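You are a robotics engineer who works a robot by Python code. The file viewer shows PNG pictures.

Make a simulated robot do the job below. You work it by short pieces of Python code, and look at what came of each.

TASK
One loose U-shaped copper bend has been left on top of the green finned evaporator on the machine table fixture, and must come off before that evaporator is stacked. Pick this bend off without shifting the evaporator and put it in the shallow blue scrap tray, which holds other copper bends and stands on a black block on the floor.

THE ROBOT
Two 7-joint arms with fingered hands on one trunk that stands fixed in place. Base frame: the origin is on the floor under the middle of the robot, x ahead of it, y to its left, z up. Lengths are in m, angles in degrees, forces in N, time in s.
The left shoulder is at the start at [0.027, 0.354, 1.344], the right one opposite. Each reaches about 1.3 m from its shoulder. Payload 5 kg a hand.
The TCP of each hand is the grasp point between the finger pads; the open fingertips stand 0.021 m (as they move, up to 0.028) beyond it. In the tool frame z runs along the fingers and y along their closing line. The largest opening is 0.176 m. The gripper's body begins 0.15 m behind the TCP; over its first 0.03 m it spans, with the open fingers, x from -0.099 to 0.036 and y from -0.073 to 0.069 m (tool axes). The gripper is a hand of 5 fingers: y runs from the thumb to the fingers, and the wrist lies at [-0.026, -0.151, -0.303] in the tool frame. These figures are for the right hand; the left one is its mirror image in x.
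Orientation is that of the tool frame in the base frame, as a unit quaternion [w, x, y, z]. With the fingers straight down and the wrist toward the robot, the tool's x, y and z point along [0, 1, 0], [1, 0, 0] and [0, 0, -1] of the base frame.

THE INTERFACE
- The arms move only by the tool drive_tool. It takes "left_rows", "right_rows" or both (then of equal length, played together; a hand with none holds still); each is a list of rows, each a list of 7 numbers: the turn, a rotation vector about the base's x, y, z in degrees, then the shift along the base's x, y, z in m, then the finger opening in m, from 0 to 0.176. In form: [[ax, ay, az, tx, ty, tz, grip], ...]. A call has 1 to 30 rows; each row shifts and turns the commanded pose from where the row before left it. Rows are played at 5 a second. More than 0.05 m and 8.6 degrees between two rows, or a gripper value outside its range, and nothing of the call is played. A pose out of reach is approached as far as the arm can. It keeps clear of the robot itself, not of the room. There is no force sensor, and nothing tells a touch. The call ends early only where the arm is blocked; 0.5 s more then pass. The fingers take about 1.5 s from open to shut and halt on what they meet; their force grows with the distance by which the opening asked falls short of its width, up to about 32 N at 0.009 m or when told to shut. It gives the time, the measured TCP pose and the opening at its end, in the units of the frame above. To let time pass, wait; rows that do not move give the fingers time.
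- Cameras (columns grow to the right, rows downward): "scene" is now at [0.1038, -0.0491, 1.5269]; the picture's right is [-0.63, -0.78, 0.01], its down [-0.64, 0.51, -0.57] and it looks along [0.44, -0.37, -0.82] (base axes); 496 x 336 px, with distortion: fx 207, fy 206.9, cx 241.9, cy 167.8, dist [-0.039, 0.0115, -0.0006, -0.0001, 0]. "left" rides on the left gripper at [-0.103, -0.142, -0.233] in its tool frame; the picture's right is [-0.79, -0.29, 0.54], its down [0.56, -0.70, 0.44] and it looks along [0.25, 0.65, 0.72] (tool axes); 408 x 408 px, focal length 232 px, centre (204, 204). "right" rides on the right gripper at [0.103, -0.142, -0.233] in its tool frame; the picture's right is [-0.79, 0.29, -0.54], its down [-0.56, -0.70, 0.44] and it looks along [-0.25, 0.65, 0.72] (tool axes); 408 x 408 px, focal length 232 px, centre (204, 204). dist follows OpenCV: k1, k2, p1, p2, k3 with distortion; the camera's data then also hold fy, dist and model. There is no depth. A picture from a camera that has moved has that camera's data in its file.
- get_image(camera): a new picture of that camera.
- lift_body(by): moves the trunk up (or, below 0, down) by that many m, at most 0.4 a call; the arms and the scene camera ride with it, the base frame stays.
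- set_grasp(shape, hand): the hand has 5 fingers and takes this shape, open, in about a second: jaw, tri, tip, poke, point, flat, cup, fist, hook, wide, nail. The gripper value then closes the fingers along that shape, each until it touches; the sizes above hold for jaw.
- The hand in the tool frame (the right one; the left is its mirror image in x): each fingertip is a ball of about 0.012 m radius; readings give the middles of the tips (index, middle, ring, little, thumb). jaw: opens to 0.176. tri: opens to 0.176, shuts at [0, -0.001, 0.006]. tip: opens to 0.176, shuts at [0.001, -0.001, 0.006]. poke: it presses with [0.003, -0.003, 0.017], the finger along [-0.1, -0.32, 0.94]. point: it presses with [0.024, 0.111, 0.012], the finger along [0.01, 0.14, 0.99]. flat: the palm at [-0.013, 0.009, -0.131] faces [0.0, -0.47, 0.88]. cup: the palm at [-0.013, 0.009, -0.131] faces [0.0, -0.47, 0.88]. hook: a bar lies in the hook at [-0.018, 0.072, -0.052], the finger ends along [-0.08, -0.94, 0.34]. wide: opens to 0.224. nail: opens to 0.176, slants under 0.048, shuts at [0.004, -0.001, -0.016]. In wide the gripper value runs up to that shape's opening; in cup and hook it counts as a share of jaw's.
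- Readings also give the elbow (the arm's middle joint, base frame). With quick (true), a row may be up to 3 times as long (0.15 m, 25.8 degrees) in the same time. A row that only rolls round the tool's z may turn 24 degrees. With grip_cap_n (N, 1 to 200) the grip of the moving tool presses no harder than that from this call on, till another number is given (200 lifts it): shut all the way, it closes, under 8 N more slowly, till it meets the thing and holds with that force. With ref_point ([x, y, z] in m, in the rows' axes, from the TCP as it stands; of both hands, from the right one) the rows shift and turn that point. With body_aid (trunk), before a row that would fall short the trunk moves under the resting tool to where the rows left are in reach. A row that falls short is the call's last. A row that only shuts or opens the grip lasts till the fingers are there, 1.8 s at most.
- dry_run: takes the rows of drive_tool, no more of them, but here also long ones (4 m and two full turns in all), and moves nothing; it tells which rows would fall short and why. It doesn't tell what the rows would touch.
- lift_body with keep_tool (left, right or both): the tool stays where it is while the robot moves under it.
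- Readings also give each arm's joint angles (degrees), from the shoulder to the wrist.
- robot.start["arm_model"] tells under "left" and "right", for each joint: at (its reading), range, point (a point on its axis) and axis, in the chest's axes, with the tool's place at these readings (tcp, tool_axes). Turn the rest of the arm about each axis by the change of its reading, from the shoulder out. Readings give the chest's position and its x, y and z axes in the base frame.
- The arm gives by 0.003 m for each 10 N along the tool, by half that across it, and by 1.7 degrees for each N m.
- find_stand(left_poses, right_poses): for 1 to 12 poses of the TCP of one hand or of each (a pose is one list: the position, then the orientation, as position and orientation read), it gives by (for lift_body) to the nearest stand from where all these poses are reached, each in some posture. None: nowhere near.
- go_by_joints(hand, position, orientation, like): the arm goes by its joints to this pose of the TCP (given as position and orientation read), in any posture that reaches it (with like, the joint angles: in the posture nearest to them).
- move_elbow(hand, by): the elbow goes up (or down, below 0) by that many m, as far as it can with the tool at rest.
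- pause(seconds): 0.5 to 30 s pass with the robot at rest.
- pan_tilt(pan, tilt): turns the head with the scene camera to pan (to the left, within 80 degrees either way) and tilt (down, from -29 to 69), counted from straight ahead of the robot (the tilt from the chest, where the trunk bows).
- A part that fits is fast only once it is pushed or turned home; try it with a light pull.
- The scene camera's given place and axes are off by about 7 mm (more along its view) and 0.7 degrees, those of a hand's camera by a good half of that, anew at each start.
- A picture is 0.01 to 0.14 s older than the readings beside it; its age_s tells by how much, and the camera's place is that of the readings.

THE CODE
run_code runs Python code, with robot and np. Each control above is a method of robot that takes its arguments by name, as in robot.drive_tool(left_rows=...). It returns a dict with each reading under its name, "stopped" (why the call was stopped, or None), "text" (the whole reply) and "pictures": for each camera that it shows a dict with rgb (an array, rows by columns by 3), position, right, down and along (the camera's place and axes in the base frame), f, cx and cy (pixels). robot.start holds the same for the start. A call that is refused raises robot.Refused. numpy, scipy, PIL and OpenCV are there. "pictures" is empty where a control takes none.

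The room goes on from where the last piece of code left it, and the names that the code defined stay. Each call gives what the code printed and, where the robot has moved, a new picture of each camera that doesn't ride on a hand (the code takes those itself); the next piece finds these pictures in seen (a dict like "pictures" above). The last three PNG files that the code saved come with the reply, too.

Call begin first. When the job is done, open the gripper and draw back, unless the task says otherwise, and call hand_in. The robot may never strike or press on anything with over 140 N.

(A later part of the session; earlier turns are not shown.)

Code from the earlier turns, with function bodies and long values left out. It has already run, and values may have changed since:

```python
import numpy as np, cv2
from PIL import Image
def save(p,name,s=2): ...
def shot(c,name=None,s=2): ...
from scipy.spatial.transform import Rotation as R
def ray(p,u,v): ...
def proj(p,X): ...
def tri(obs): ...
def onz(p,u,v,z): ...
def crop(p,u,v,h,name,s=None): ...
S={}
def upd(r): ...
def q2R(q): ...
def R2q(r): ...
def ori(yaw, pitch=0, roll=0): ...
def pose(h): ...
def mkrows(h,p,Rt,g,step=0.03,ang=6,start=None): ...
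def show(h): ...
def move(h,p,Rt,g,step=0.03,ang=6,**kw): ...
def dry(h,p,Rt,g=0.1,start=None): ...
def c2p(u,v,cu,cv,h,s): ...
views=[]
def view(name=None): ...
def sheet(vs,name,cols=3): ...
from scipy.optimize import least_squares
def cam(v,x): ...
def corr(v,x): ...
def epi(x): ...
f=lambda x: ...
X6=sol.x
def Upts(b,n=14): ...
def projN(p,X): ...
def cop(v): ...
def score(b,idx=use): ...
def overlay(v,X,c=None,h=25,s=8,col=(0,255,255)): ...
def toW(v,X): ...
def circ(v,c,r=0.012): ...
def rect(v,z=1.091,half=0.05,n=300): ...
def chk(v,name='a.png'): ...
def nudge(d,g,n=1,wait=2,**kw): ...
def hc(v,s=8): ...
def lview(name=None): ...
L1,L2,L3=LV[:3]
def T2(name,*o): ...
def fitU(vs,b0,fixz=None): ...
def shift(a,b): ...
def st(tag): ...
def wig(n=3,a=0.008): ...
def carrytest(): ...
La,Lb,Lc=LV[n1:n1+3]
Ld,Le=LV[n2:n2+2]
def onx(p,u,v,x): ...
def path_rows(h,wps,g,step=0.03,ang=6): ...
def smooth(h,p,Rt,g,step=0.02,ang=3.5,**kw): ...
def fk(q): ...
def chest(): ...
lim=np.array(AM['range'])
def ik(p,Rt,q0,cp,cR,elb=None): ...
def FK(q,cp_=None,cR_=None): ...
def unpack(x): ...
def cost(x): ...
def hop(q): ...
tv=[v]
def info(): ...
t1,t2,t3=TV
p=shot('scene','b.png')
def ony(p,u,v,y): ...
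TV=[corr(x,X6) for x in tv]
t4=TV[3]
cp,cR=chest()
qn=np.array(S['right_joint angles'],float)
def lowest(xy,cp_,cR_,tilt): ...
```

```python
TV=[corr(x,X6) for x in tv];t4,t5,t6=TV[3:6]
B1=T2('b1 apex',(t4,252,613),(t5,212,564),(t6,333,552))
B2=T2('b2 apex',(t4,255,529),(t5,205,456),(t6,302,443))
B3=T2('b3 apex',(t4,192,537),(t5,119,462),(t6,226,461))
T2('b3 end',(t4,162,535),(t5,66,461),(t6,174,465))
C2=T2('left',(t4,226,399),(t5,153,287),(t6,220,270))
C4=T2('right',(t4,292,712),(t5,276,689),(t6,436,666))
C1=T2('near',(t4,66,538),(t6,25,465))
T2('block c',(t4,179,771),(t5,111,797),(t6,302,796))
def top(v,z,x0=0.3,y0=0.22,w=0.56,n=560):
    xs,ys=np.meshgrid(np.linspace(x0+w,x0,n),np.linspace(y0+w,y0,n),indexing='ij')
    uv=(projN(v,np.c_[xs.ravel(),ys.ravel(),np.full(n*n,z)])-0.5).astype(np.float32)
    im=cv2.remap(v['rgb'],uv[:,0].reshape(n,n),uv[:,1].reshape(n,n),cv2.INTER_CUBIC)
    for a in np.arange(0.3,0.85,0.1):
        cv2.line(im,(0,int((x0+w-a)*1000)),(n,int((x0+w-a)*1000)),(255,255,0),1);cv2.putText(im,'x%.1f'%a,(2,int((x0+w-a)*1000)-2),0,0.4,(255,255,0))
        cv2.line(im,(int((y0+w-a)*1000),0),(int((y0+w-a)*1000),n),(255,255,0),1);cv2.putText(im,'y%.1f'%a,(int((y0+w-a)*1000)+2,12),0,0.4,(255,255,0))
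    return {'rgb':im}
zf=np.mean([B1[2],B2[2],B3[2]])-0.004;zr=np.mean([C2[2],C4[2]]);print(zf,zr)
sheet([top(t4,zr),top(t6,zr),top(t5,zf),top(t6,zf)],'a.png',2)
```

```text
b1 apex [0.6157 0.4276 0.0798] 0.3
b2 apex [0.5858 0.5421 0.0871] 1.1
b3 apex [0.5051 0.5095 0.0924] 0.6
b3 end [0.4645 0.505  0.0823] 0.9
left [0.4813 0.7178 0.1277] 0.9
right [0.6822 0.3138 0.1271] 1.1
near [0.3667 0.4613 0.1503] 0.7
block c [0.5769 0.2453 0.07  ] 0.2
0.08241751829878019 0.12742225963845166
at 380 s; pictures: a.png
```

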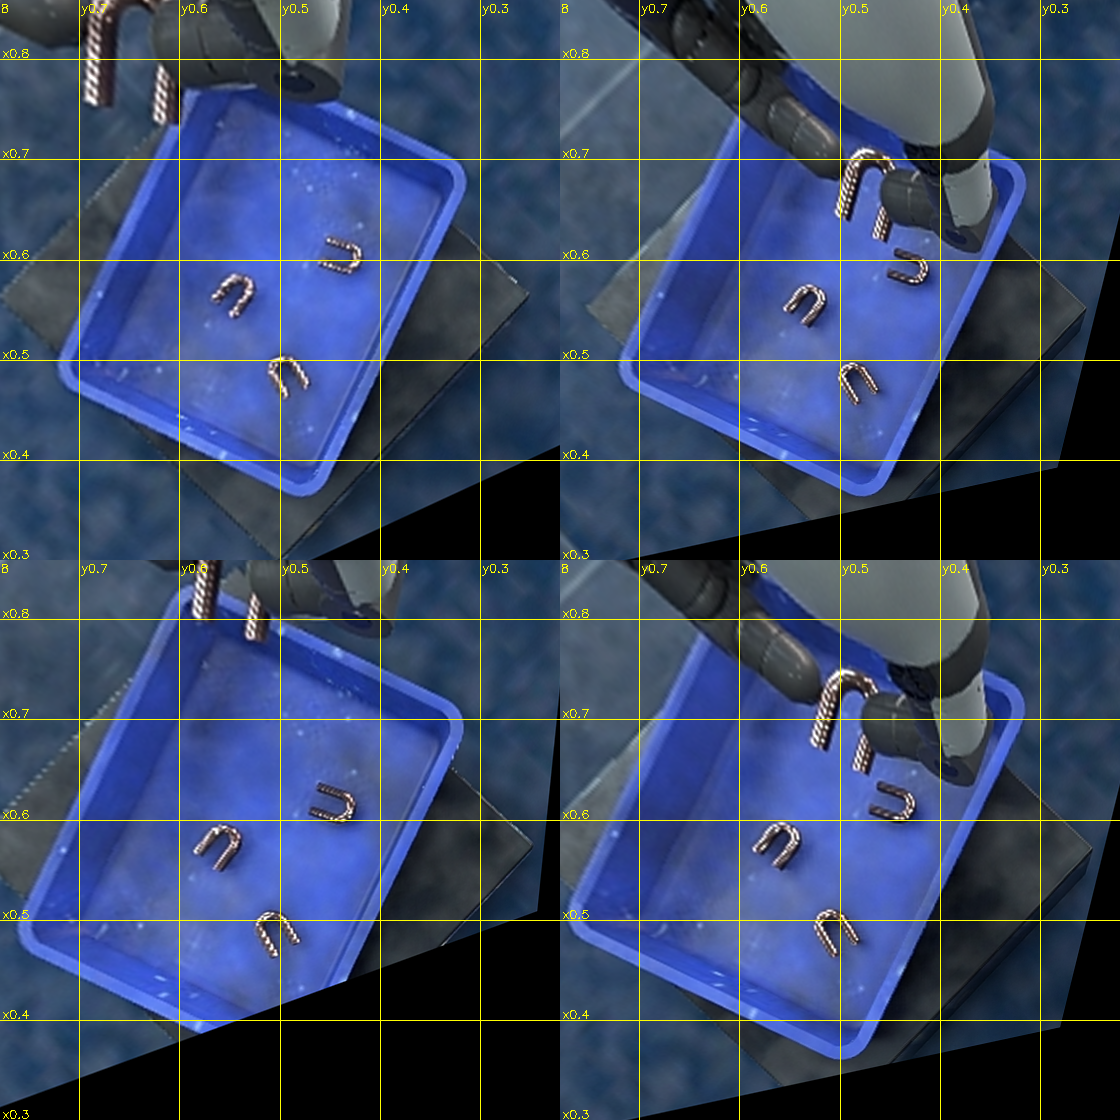

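```python
tp,Rt=[0.62,0.48,0.28],ori(62,8)
t=robot.dry_run(right_rows=mkrows('right',tp,Rt,0.0))['text'];print(t[:200])
if 'every row is in reach' in t: smooth('right',tp,Rt,0.0,step=0.015)
r=upd(robot.lift_body(by=-0.06));info()
p=shot('scene','b.png')
for y in (-0.30,):
    print(p['position'])
v=view('a.png');tv.append(v)
for tp,Rt in (([0.665,0.495,0.09],ori(60,10)),([0.665,0.495,0.09],ori(60,16)),([0.56,0.505,0.09],ori(65,10)),([0.56,0.505,0.09],ori(65,16)),([0.65,0.48,0.09],ori(55,14))):
    rows=mkrows('right',tp,Rt,0,0.01);print(tp,len(rows),robot.dry_run(right_rows=rows)['text'][:220])
```

```text
right hand would fall short: row 3, 4 (row 3: the arm would meet the robot's body; short by 0.009 m and 0.0 degrees; the last pose is in reach with the trunk moved by -0.1 m; with body_aid the robot l
chest [ 0.0927 -0.0008  0.9647] pitch 18.9 Rshoulder [ 0.0934 -0.3548  0.9644] travel [-0.124, 0.677]
right [0.5591, 0.401, 0.2136] [0.005, 0.243, 0.969, 0.042] w 0.0254 J [42.9, -15.4, -67.5, 67.4, 12.0, -49.1, 7.6] elb [0.3115, -0.1884, 0.5385] chest [0.0927, -0.0008, 0.9647] stopped None t 381.3
left [0.7496, 0.7006, 0.966] [0.3226, 0.7935, 0.8846]
[ 0.1937 -0.0809  1.1579]
[0.665, 0.495, 0.09] 19 right hand would fall short: row 9, 10, 11, 12, 13, 14, 15, 16, 17, 18, 19 (row 9: the arm would meet the robot's body; short by 0.01 m and 0.0 degrees; no clear posture reaches the last pose from here; with body_aid the
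[0.665, 0.495, 0.09] 19 right hand would fall short: row 10, 11, 12, 13, 14, 15, 16, 17, 18, 19 (row 10: the arm would meet the robot's body; short by 0.009 m and 1.0 degrees; no clear posture reaches the last pose from here; with body_aid the 
[0.56, 0.505, 0.09] 17 right hand would fall short: row 9, 10, 11, 12, 13, 14, 15, 16, 17 (row 9: the arm would meet the robot's body; short by 0.01 m and 0.0 degrees; no clear posture reaches the last pose from here; with body_aid the robot l
[0.56, 0.505, 0.09] 17 right hand would fall short: row 10, 11, 12, 13, 14, 15, 16, 17 (row 10: the arm would meet the robot's body; short by 0.009 m and 1.0 degrees; the last pose is in reach with the trunk moved by -0.1 m; with body_aid the 
[0.65, 0.48, 0.09] 18 right hand would fall short: row 10, 11, 12, 13, 14, 15, 16, 17, 18 (row 10: the arm would meet the robot's body; short by 0.009 m and 1.0 degrees; no clear posture reaches the last pose from here; with body_aid the robo
at 382 s; pictures: scene, b.png, a.png
```

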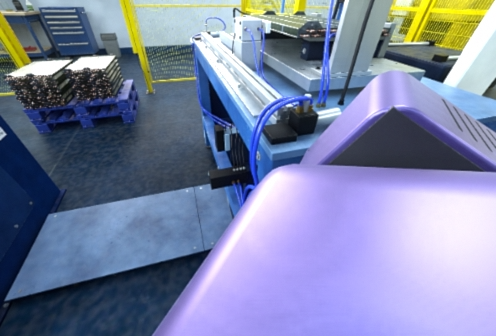

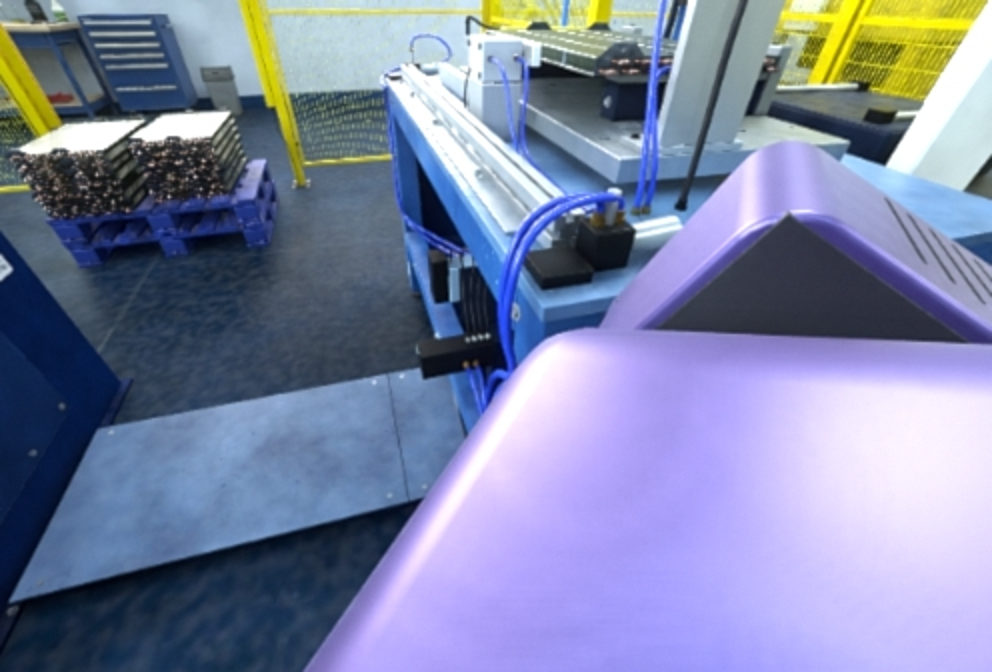

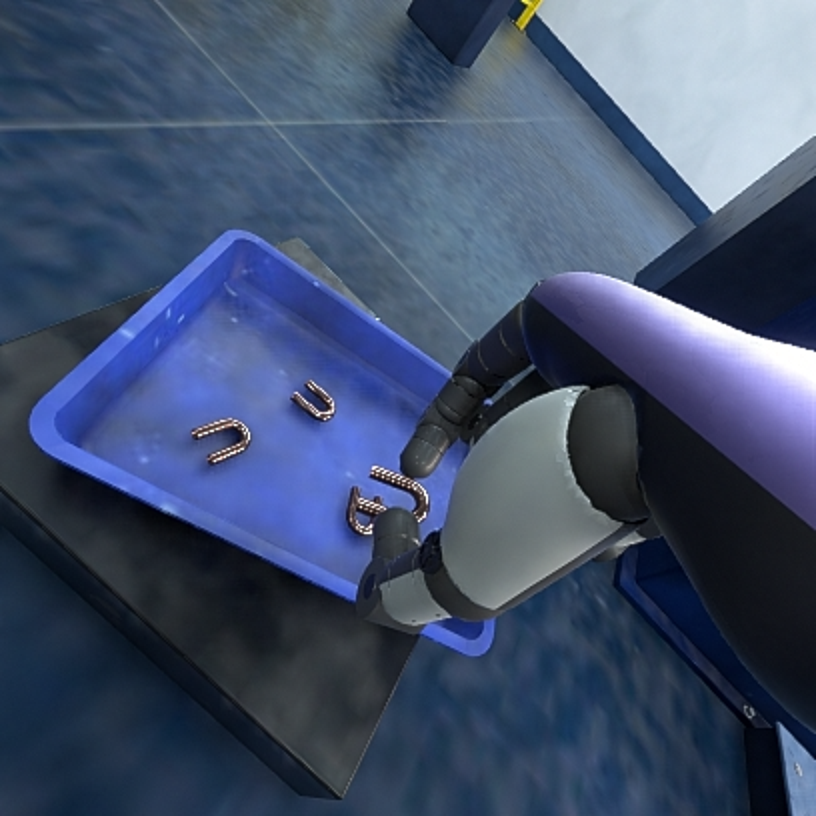

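```python
HS=[]
for i,(pa,ti) in enumerate([(-80,25),(-45,15),(-80,-5)]):
    robot.pan_tilt(pan=pa,tilt=ti);HS.append(shot('scene','abc'[i]+'.png'));print(HS[-1]['position'])
def reach(xy,Rt,zs=0.2):
    rows=mkrows('right',[xy[0],xy[1],zs],Rt,0,0.04,8);n=len(rows)
    rows+=[[0,0,0,0,0,-0.01,0]]*14
    t=robot.dry_run(right_rows=rows)['text']
    if 'every row' in t: return 0.06
    k=int(t.split('row ')[1].split(',')[0].split(' ')[0]);return round(zs-0.01*(k-1-n),3) if k>n else None
for xy in ([0.55,0.44],[0.55,0.47],[0.55,0.495],[0.49,0.52],[0.66,0.445]):
    print(xy,[(yw,pt,reach(xy,ori(yw,pt))) for yw in (50,65,80) for pt in (10,18)])
```

```text
[ 0.1695 -0.0979  1.1825]
[ 0.224  -0.0714  1.1994]
[ 0.1693 -0.0941  1.2348]
[0.55, 0.44] [(50, 10, 0.14), (50, 18, 0.11), (65, 10, 0.11), (65, 18, 0.11), (80, 10, 0.13), (80, 18, 0.1)]
[0.55, 0.47] [(50, 10, None), (50, 18, 0.17), (65, 10, 0.17), (65, 18, 0.14), (80, 10, 0.18), (80, 18, 0.15)]
[0.55, 0.495] [(50, 10, None), (50, 18, None), (65, 10, None), (65, 18, 0.18), (80, 10, None), (80, 18, 0.19)]
[0.49, 0.52] [(50, 10, None), (50, 18, None), (65, 10, None), (65, 18, None), (80, 10, None), (80, 18, None)]
[0.66, 0.445] [(50, 10, 0.2), (50, 18, 0.16), (65, 10, 0.18), (65, 18, 0.16), (80, 10, None), (80, 18, 0.19)]
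at 386 s; pictures: scene, a.png, b.png, c.png
```

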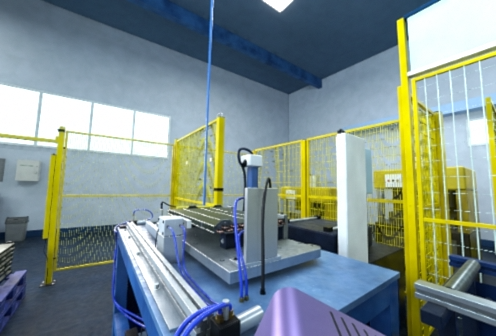

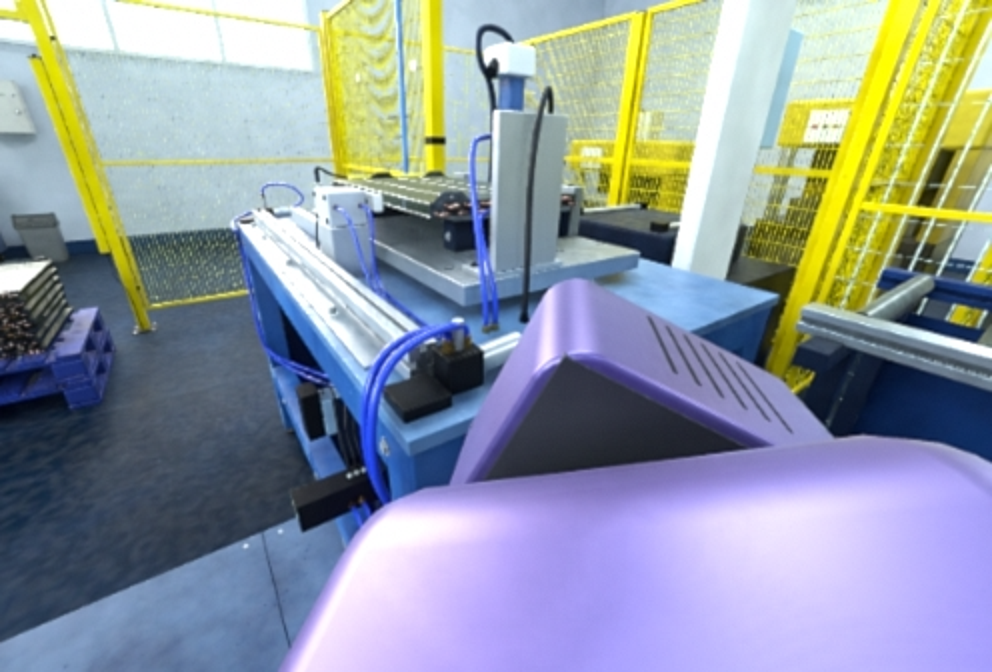

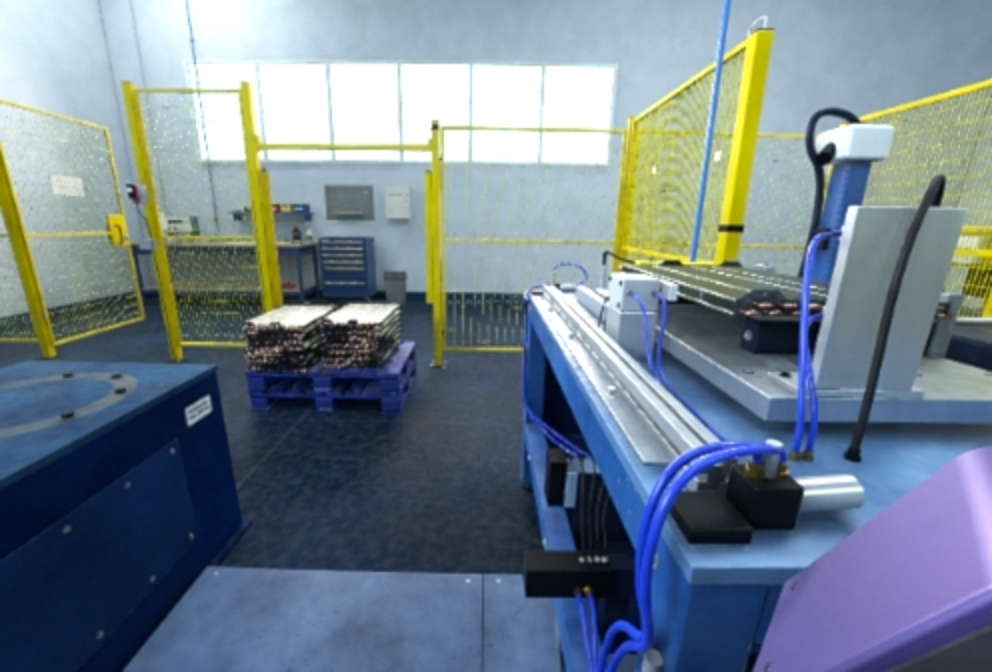

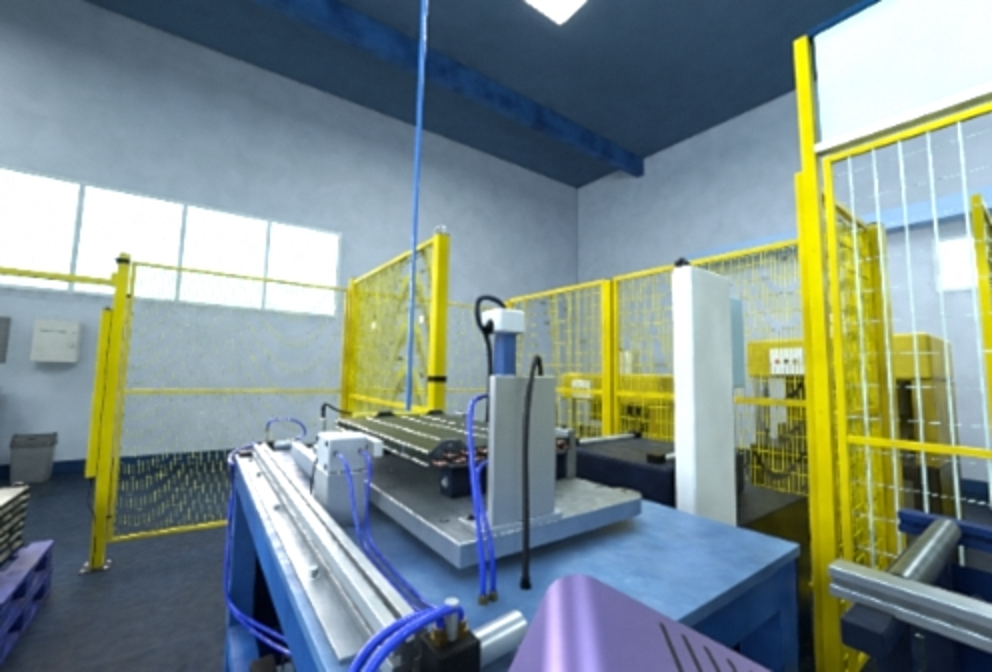

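```python
a_,b_,c_=HS
tcn=T2('table corner',(a_,408,443),(b_,691,571),(p,546,310))
T2('table far',(a_,779,296),(c_,798,545),(Lb,531,42))
ho=T2('housing outer top',(a_,578,279),(b_,984,448),(c_,578,575),(p,790,141))
hi=T2('housing inner top',(a_,568,357),(p,790,213))
for y in (ho[1],-0.40,-0.42,-0.44):
    f_=ony(b_,783,585,y);print(y,'front outer',f_,'rel shoulder',f_-[0.0934,-0.3548,0.9644],proj(a_,f_)*2,proj(p,f_)*2)
T2('screw',(b_,794,588),(a_,478,425))
T2('cyl end',(a_,520,341),(b_,860,490),(c_,522,622),(p,680,224))
T2('blk',(a_,484,350),(b_,803,488),(p,635,228))
print(S['right_joint angles'])
```

```text
table corner [ 0.2946 -0.4027  0.9111] 1.4
table far [-0.2759 -0.9522  0.9239] 2.4
housing outer top [ 0.1538 -0.4264  1.0814] 14.9
housing inner top [ 0.1596 -0.2673  1.0947] 0.1
-0.4263857259885344 front outer [ 0.2346 -0.4264  0.9211] rel shoulder [ 0.1412 -0.0716 -0.0433] [473.6117 429.2259] [610.7254 306.3227]
-0.4 front outer [ 0.2338 -0.4     0.9418] rel shoulder [ 0.1404 -0.0452 -0.0226] [468.8975 428.9111] [608.7677 303.229 ]
-0.42 front outer [ 0.2344 -0.42    0.9261] rel shoulder [ 0.141  -0.0652 -0.0383] [472.5398 429.1544] [610.2805 305.6194]
-0.44 front outer [ 0.235  -0.44    0.9104] rel shoulder [ 0.1416 -0.0852 -0.054 ] [475.7664 429.3694] [611.6197 307.7361]
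screw [ 0.2275 -0.4107  0.9374] 1.0
cyl end [ 0.2026 -0.5588  0.9608] 1.5
blk [ 0.2418 -0.5204  0.9617] 0.5
[42.6, -15.2, -67.7, 67.6, 11.0, -48.8, 7.9]
at 386 s; pictures: none, as the robot has not moved
```

```python
robot.pan_tilt(pan=-55,tilt=30)
t7=corr(tv[-1],X6)
T2('left',(t4,226,399),(t5,153,287),(t6,220,270),(t7,235,230))
T2('right',(t4,292,712),(t5,276,689),(t6,436,666),(t7,481,656))
T2('speck',(t6,113,377),(t7,126,333),(t5,10,373))
def reach2(xy,Rt,zs=0.19):
    rows=mkrows('right',[xy[0],xy[1],zs],Rt,0,0.04,8);n=len(rows)
    rows+=[[0,0,0,0,0,-0.005,0]]*18
    t=robot.dry_run(right_rows=rows)['text']
    if 'every row' in t: return 0.1
    k=int(t.split('row ')[1].split(',')[0].split(' ')[0]);return round(zs-0.005*(k-1-n),3) if k>n else None
for xy in ([0.55,0.44],[0.55,0.45],[0.52,0.46],[0.665,0.395]):
    d=(xy[0]-0.365)*0.412+(xy[1]-0.462)*0.911
    print(xy,round(d,3),[(yw,pt,reach2(xy,ori(yw,pt))) for yw in (62,70) for pt in (3,8,12)])
```

```text
left [0.4807 0.7222 0.1223] 1.7
right [0.6849 0.3139 0.1206] 1.2
speck [0.4024 0.5577 0.1248] 1.1
[0.55, 0.44] 0.056 [(62, 3, 0.16), (62, 8, 0.125), (62, 12, 0.105), (70, 3, 0.16), (70, 8, 0.13), (70, 12, 0.105)]
[0.55, 0.45] 0.065 [(62, 3, 0.185), (62, 8, 0.145), (62, 12, 0.125), (70, 3, 0.18), (70, 8, 0.14), (70, 12, 0.12)]
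[0.52, 0.46] 0.062 [(62, 3, None), (62, 8, 0.16), (62, 12, 0.13), (70, 3, None), (70, 8, 0.15), (70, 12, 0.125)]
[0.665, 0.395] 0.063 [(62, 3, 0.145), (62, 8, 0.11), (62, 12, 0.1), (70, 3, 0.155), (70, 8, 0.125), (70, 12, 0.11)]
at 388 s; pictures: scene
```

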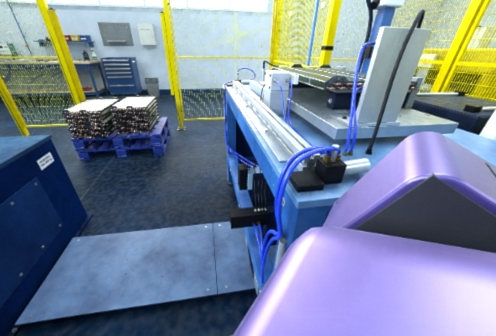

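```python
Rp=ori(65,9.5)
for tp in ([0.55,0.446,0.18],[0.55,0.446,0.139]):
    t=robot.dry_run(right_rows=mkrows('right',tp,Rp,0.0,0.01))['text']
    if 'every row is in reach' not in t: print(t);break
    smooth('right',tp,Rp,0.0,step=0.008,ang=2)
v=view('a.png');info()
w=corr(v,X6)
im=cv2.resize(v['rgb'],None,fx=2,fy=2,interpolation=cv2.INTER_CUBIC)
pp=np.array(S['right_position']);q_=proj(w,[pp[0],pp[1],0.08])*2
cv2.circle(im,(int(q_[0]),int(q_[1])),6,(0,255,0),1)
for a in np.linspace(0.05,0.95,25):
    q_=proj(w,[0.365+0.325*a,0.462-0.147*a,0.125])*2;cv2.circle(im,(int(q_[0]),int(q_[1])),2,(255,255,0),-1)
Image.fromarray(im).save('a.png')
```

```text
right [0.5516, 0.4445, 0.1795] [0.019, 0.214, 0.973, 0.08] w 0.0252 J [52.7, -16.4, -85.0, 57.6, 17.2, -34.3, 21.3] elb [0.369, -0.1803, 0.5758] chest [0.093, -0.0002, 0.9641] stopped None t 390.0
right [0.5504, 0.4472, 0.138] [0.013, 0.217, 0.973, 0.081] w 0.0251 J [53.0, -18.7, -88.9, 49.5, 17.9, -27.8, 24.2] elb [0.3618, -0.1578, 0.5814] chest [0.0922, -0.0009, 0.9639] stopped None t 392.3
chest [ 0.0922 -0.0008  0.9639] pitch 18.9 Rshoulder [ 0.0929 -0.3548  0.9637] travel [-0.124, 0.677]
right [0.5505, 0.4472, 0.1381] [0.013, 0.217, 0.973, 0.081] w 0.0251 J [53.0, -18.7, -88.8, 49.5, 17.8, -27.8, 24.3] elb [0.3618, -0.1578, 0.5814] chest [0.0922, -0.0008, 0.9639] stopped None t 393.1
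left [0.7499, 0.7005, 0.9616] [0.3237, 0.7939, 0.8843]
at 393 s; pictures: scene, a.png
```

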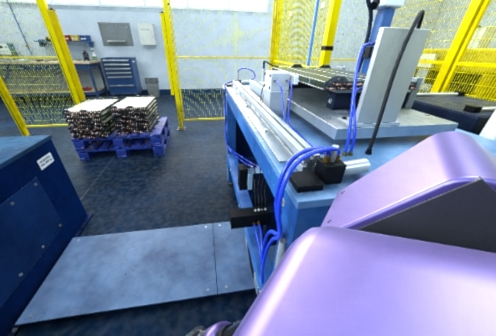

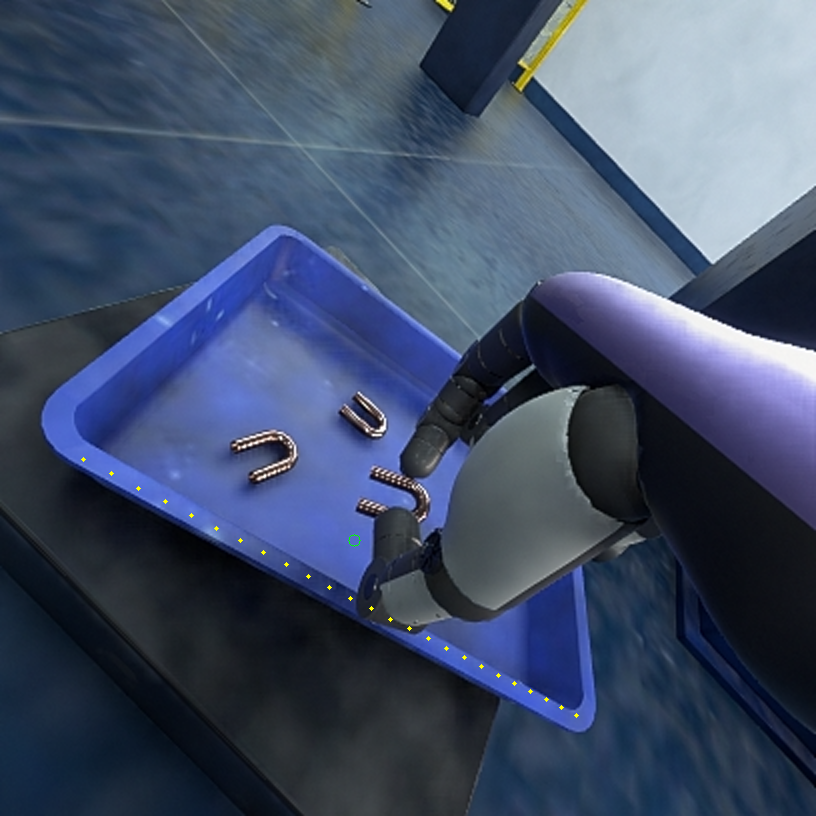

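```python
r=upd(robot.drive_tool(right_rows=[[0,0,0,0,0,0,0.044]]*4));st('open')
v=view('a.png')
smooth('right',[0.55,0.42,0.27],ori(65,7),0.044,step=0.012)
v=view('b.png');tv.append(v)
```

```text
open [0.5505, 0.4473, 0.1382] w 0.0415 [0.0039, 0.0343, -0.0149] [0.0019, -0.0353, -0.0161] t 394.9
right [0.548, 0.4201, 0.2708] [0.015, 0.215, 0.975, 0.061] w 0.0415 J [59.3, -11.8, -86.8, 73.4, 21.0, -47.2, 27.0] elb [0.4153, -0.216, 0.5999] chest [0.0922, -0.0008, 0.964] stopped None t 399.2
at 400 s; pictures: scene, a.png, b.png
```

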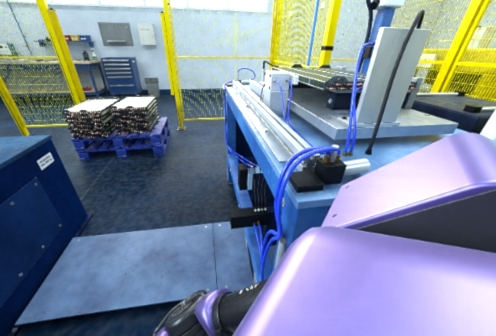

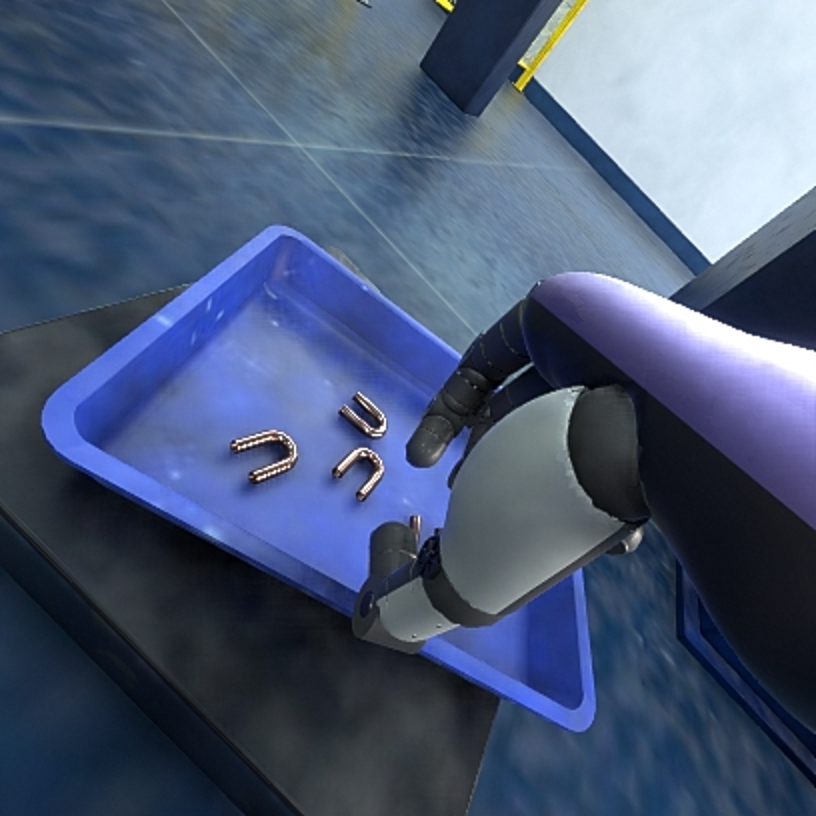

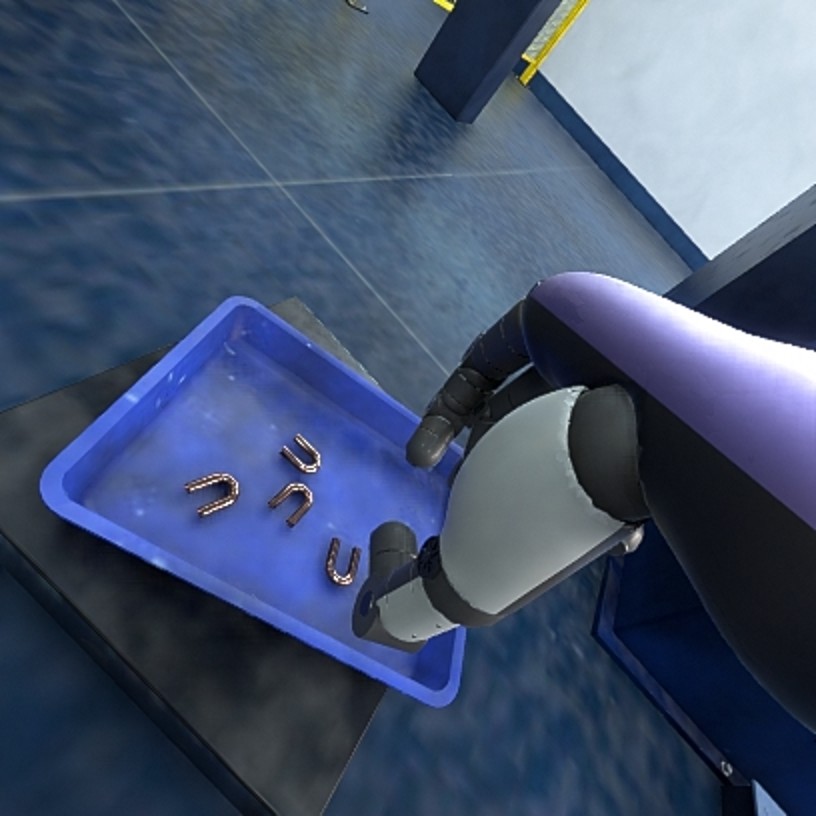

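```python
r=upd(robot.lift_body(by=0.38));info()
tp,Rt=[0.62,0.25,0.95],ori(55,0)
t=robot.dry_run(right_rows=mkrows('right',tp,Rt,0.176))['text'];print(t[:100])
if 'every row is in reach' in t: smooth('right',tp,Rt,0.176,step=0.025,grip_cap_n=200)
upd(robot.drive_tool(left_rows=[[0,0,0,0,0,0,0.176]]*2))
v=view('a.png');info()
robot.pan_tilt(pan=-58,tilt=15);Fz=shot('scene','b.png')
after=[x for x in views if np.linalg.norm(x['tcp']-[0.4316,-1.0708,1.2014])<0.004][-1]
before=views[4]
def top2(v,z=1.09,x0=0.28,y0=-1.45,w=0.58,n=580):
    xs,ys=np.meshgrid(np.linspace(x0+w,x0,n),np.linspace(y0+w,y0,n),indexing='ij')
    uv=(projN(corr(v,X6),np.c_[xs.ravel(),ys.ravel(),np.full(n*n,z)])-0.5).astype(np.float32)
    return cv2.remap(v['rgb'],uv[:,0].reshape(n,n),uv[:,1].reshape(n,n),cv2.INTER_CUBIC)
ia,ib=top2(before),top2(after)
Image.fromarray(np.hstack([ia,ib,np.dstack([ia[...,1],ib[...,1],ib[...,1]])])).save('c.png')
```

```text
chest [0.0263 0.001  1.3459] pitch 2.5 Rshoulder [ 0.027  -0.353   1.3459] travel [-0.504, 0.297]
right [0.5475, 0.4212, 0.6488] [0.015, 0.214, 0.975, 0.059] w 0.0415 J [35.0, -15.9, -69.4, 64.7, 21.5, -47.1, 4.7] elb [0.2994, -0.1828, 0.9587] chest [0.0263, 0.001, 1.3459] stopped None t 405.2
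left [0.7512, 0.7031, 1.342] [0.316, 0.7584, 1.2736]
every row is in reach
right fingertips at the last pose, as now bent (base frame): [[0.638, 0.278, 0
right [0.6212, 0.2476, 0.9506] [0.001, 0.301, 0.954, 0.001] w 0.176 J [74.1, 3.5, -81.6, 96.5, 50.5, -68.7, 37.8] elb [0.508, -0.3469, 1.2009] chest [0.0266, 0.0019, 1.3459] stopped None t 409.4
chest [0.0266 0.0018 1.3459] pitch 2.5 Rshoulder [ 0.0273 -0.3522  1.3459] travel [-0.504, 0.297]
right [0.621, 0.2476, 0.9505] [0.0, 0.301, 0.954, 0.0] w 0.176 J [74.1, 3.5, -81.6, 96.5, 50.5, -68.8, 37.8] elb [0.508, -0.3469, 1.2009] chest [0.0266, 0.0018, 1.3459] stopped None t 415.6
left [0.7513, 0.703, 1.3425] [0.3134, 0.7565, 1.2776]
at 417 s; pictures: scene, a.png, b.png, c.png
```

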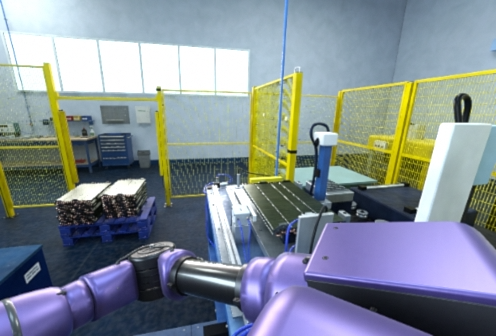

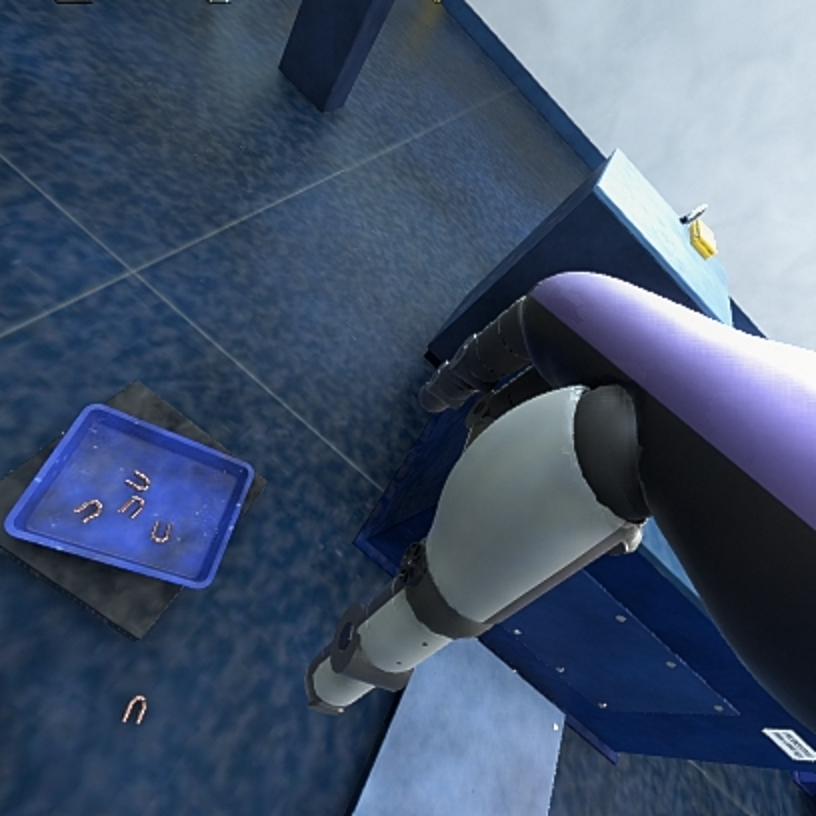

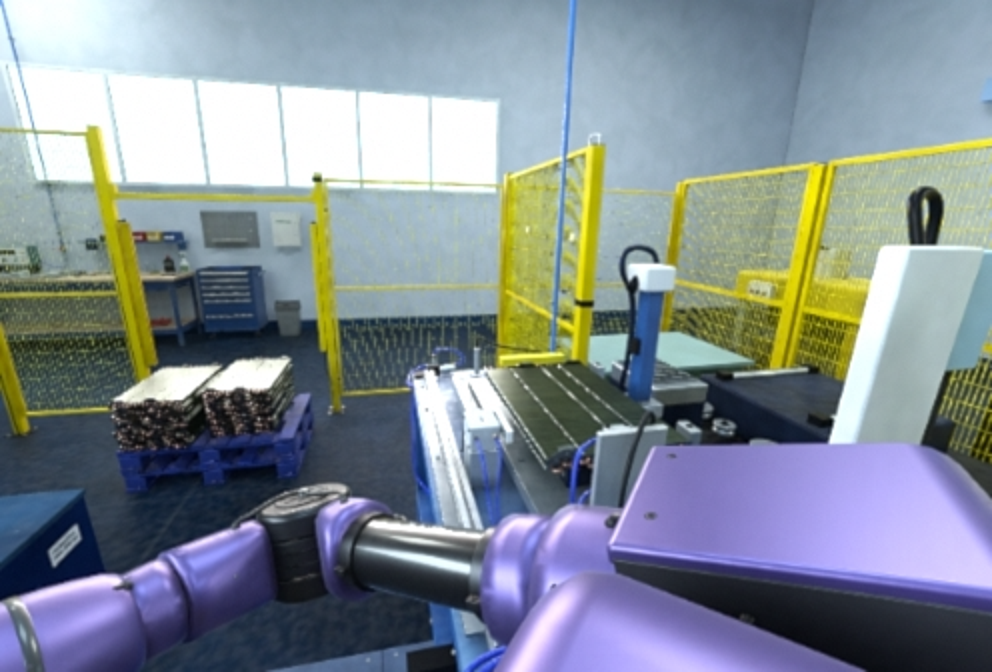

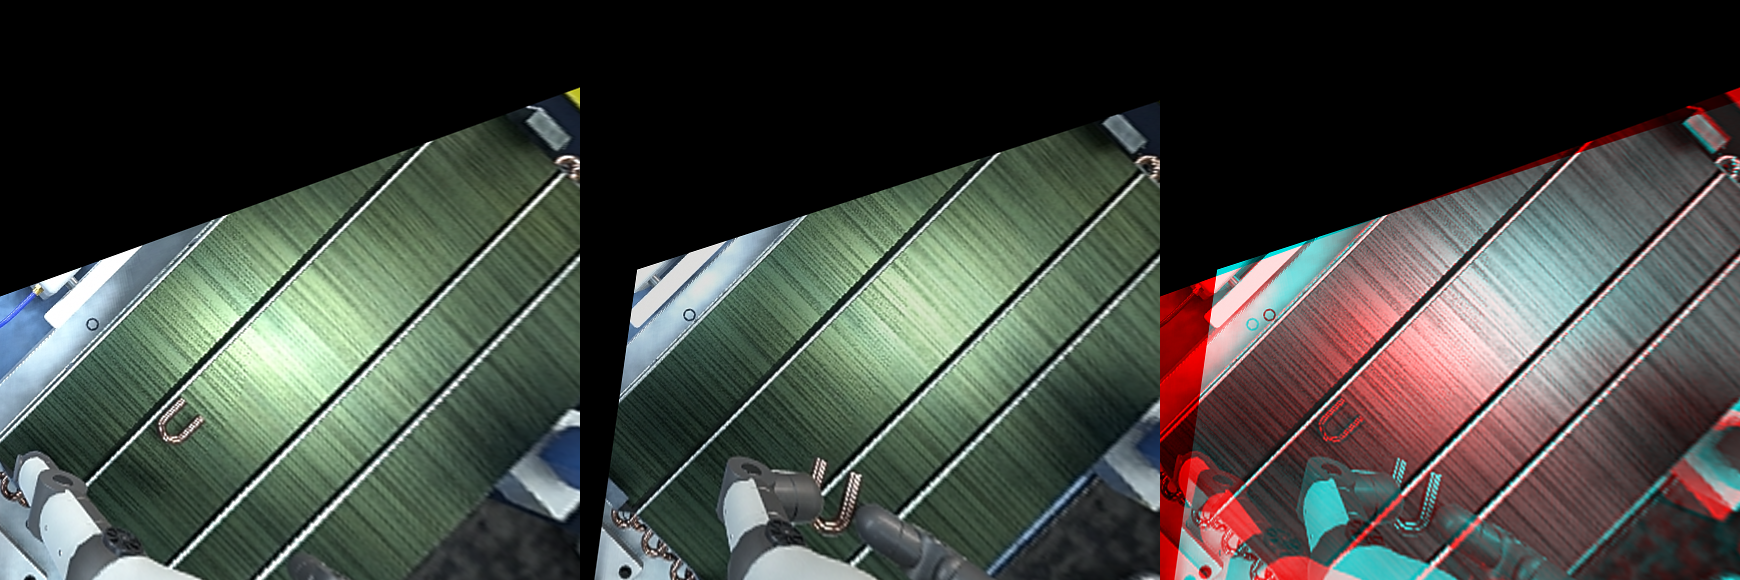

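Request:
hand_in()

```text
Handed in.
```

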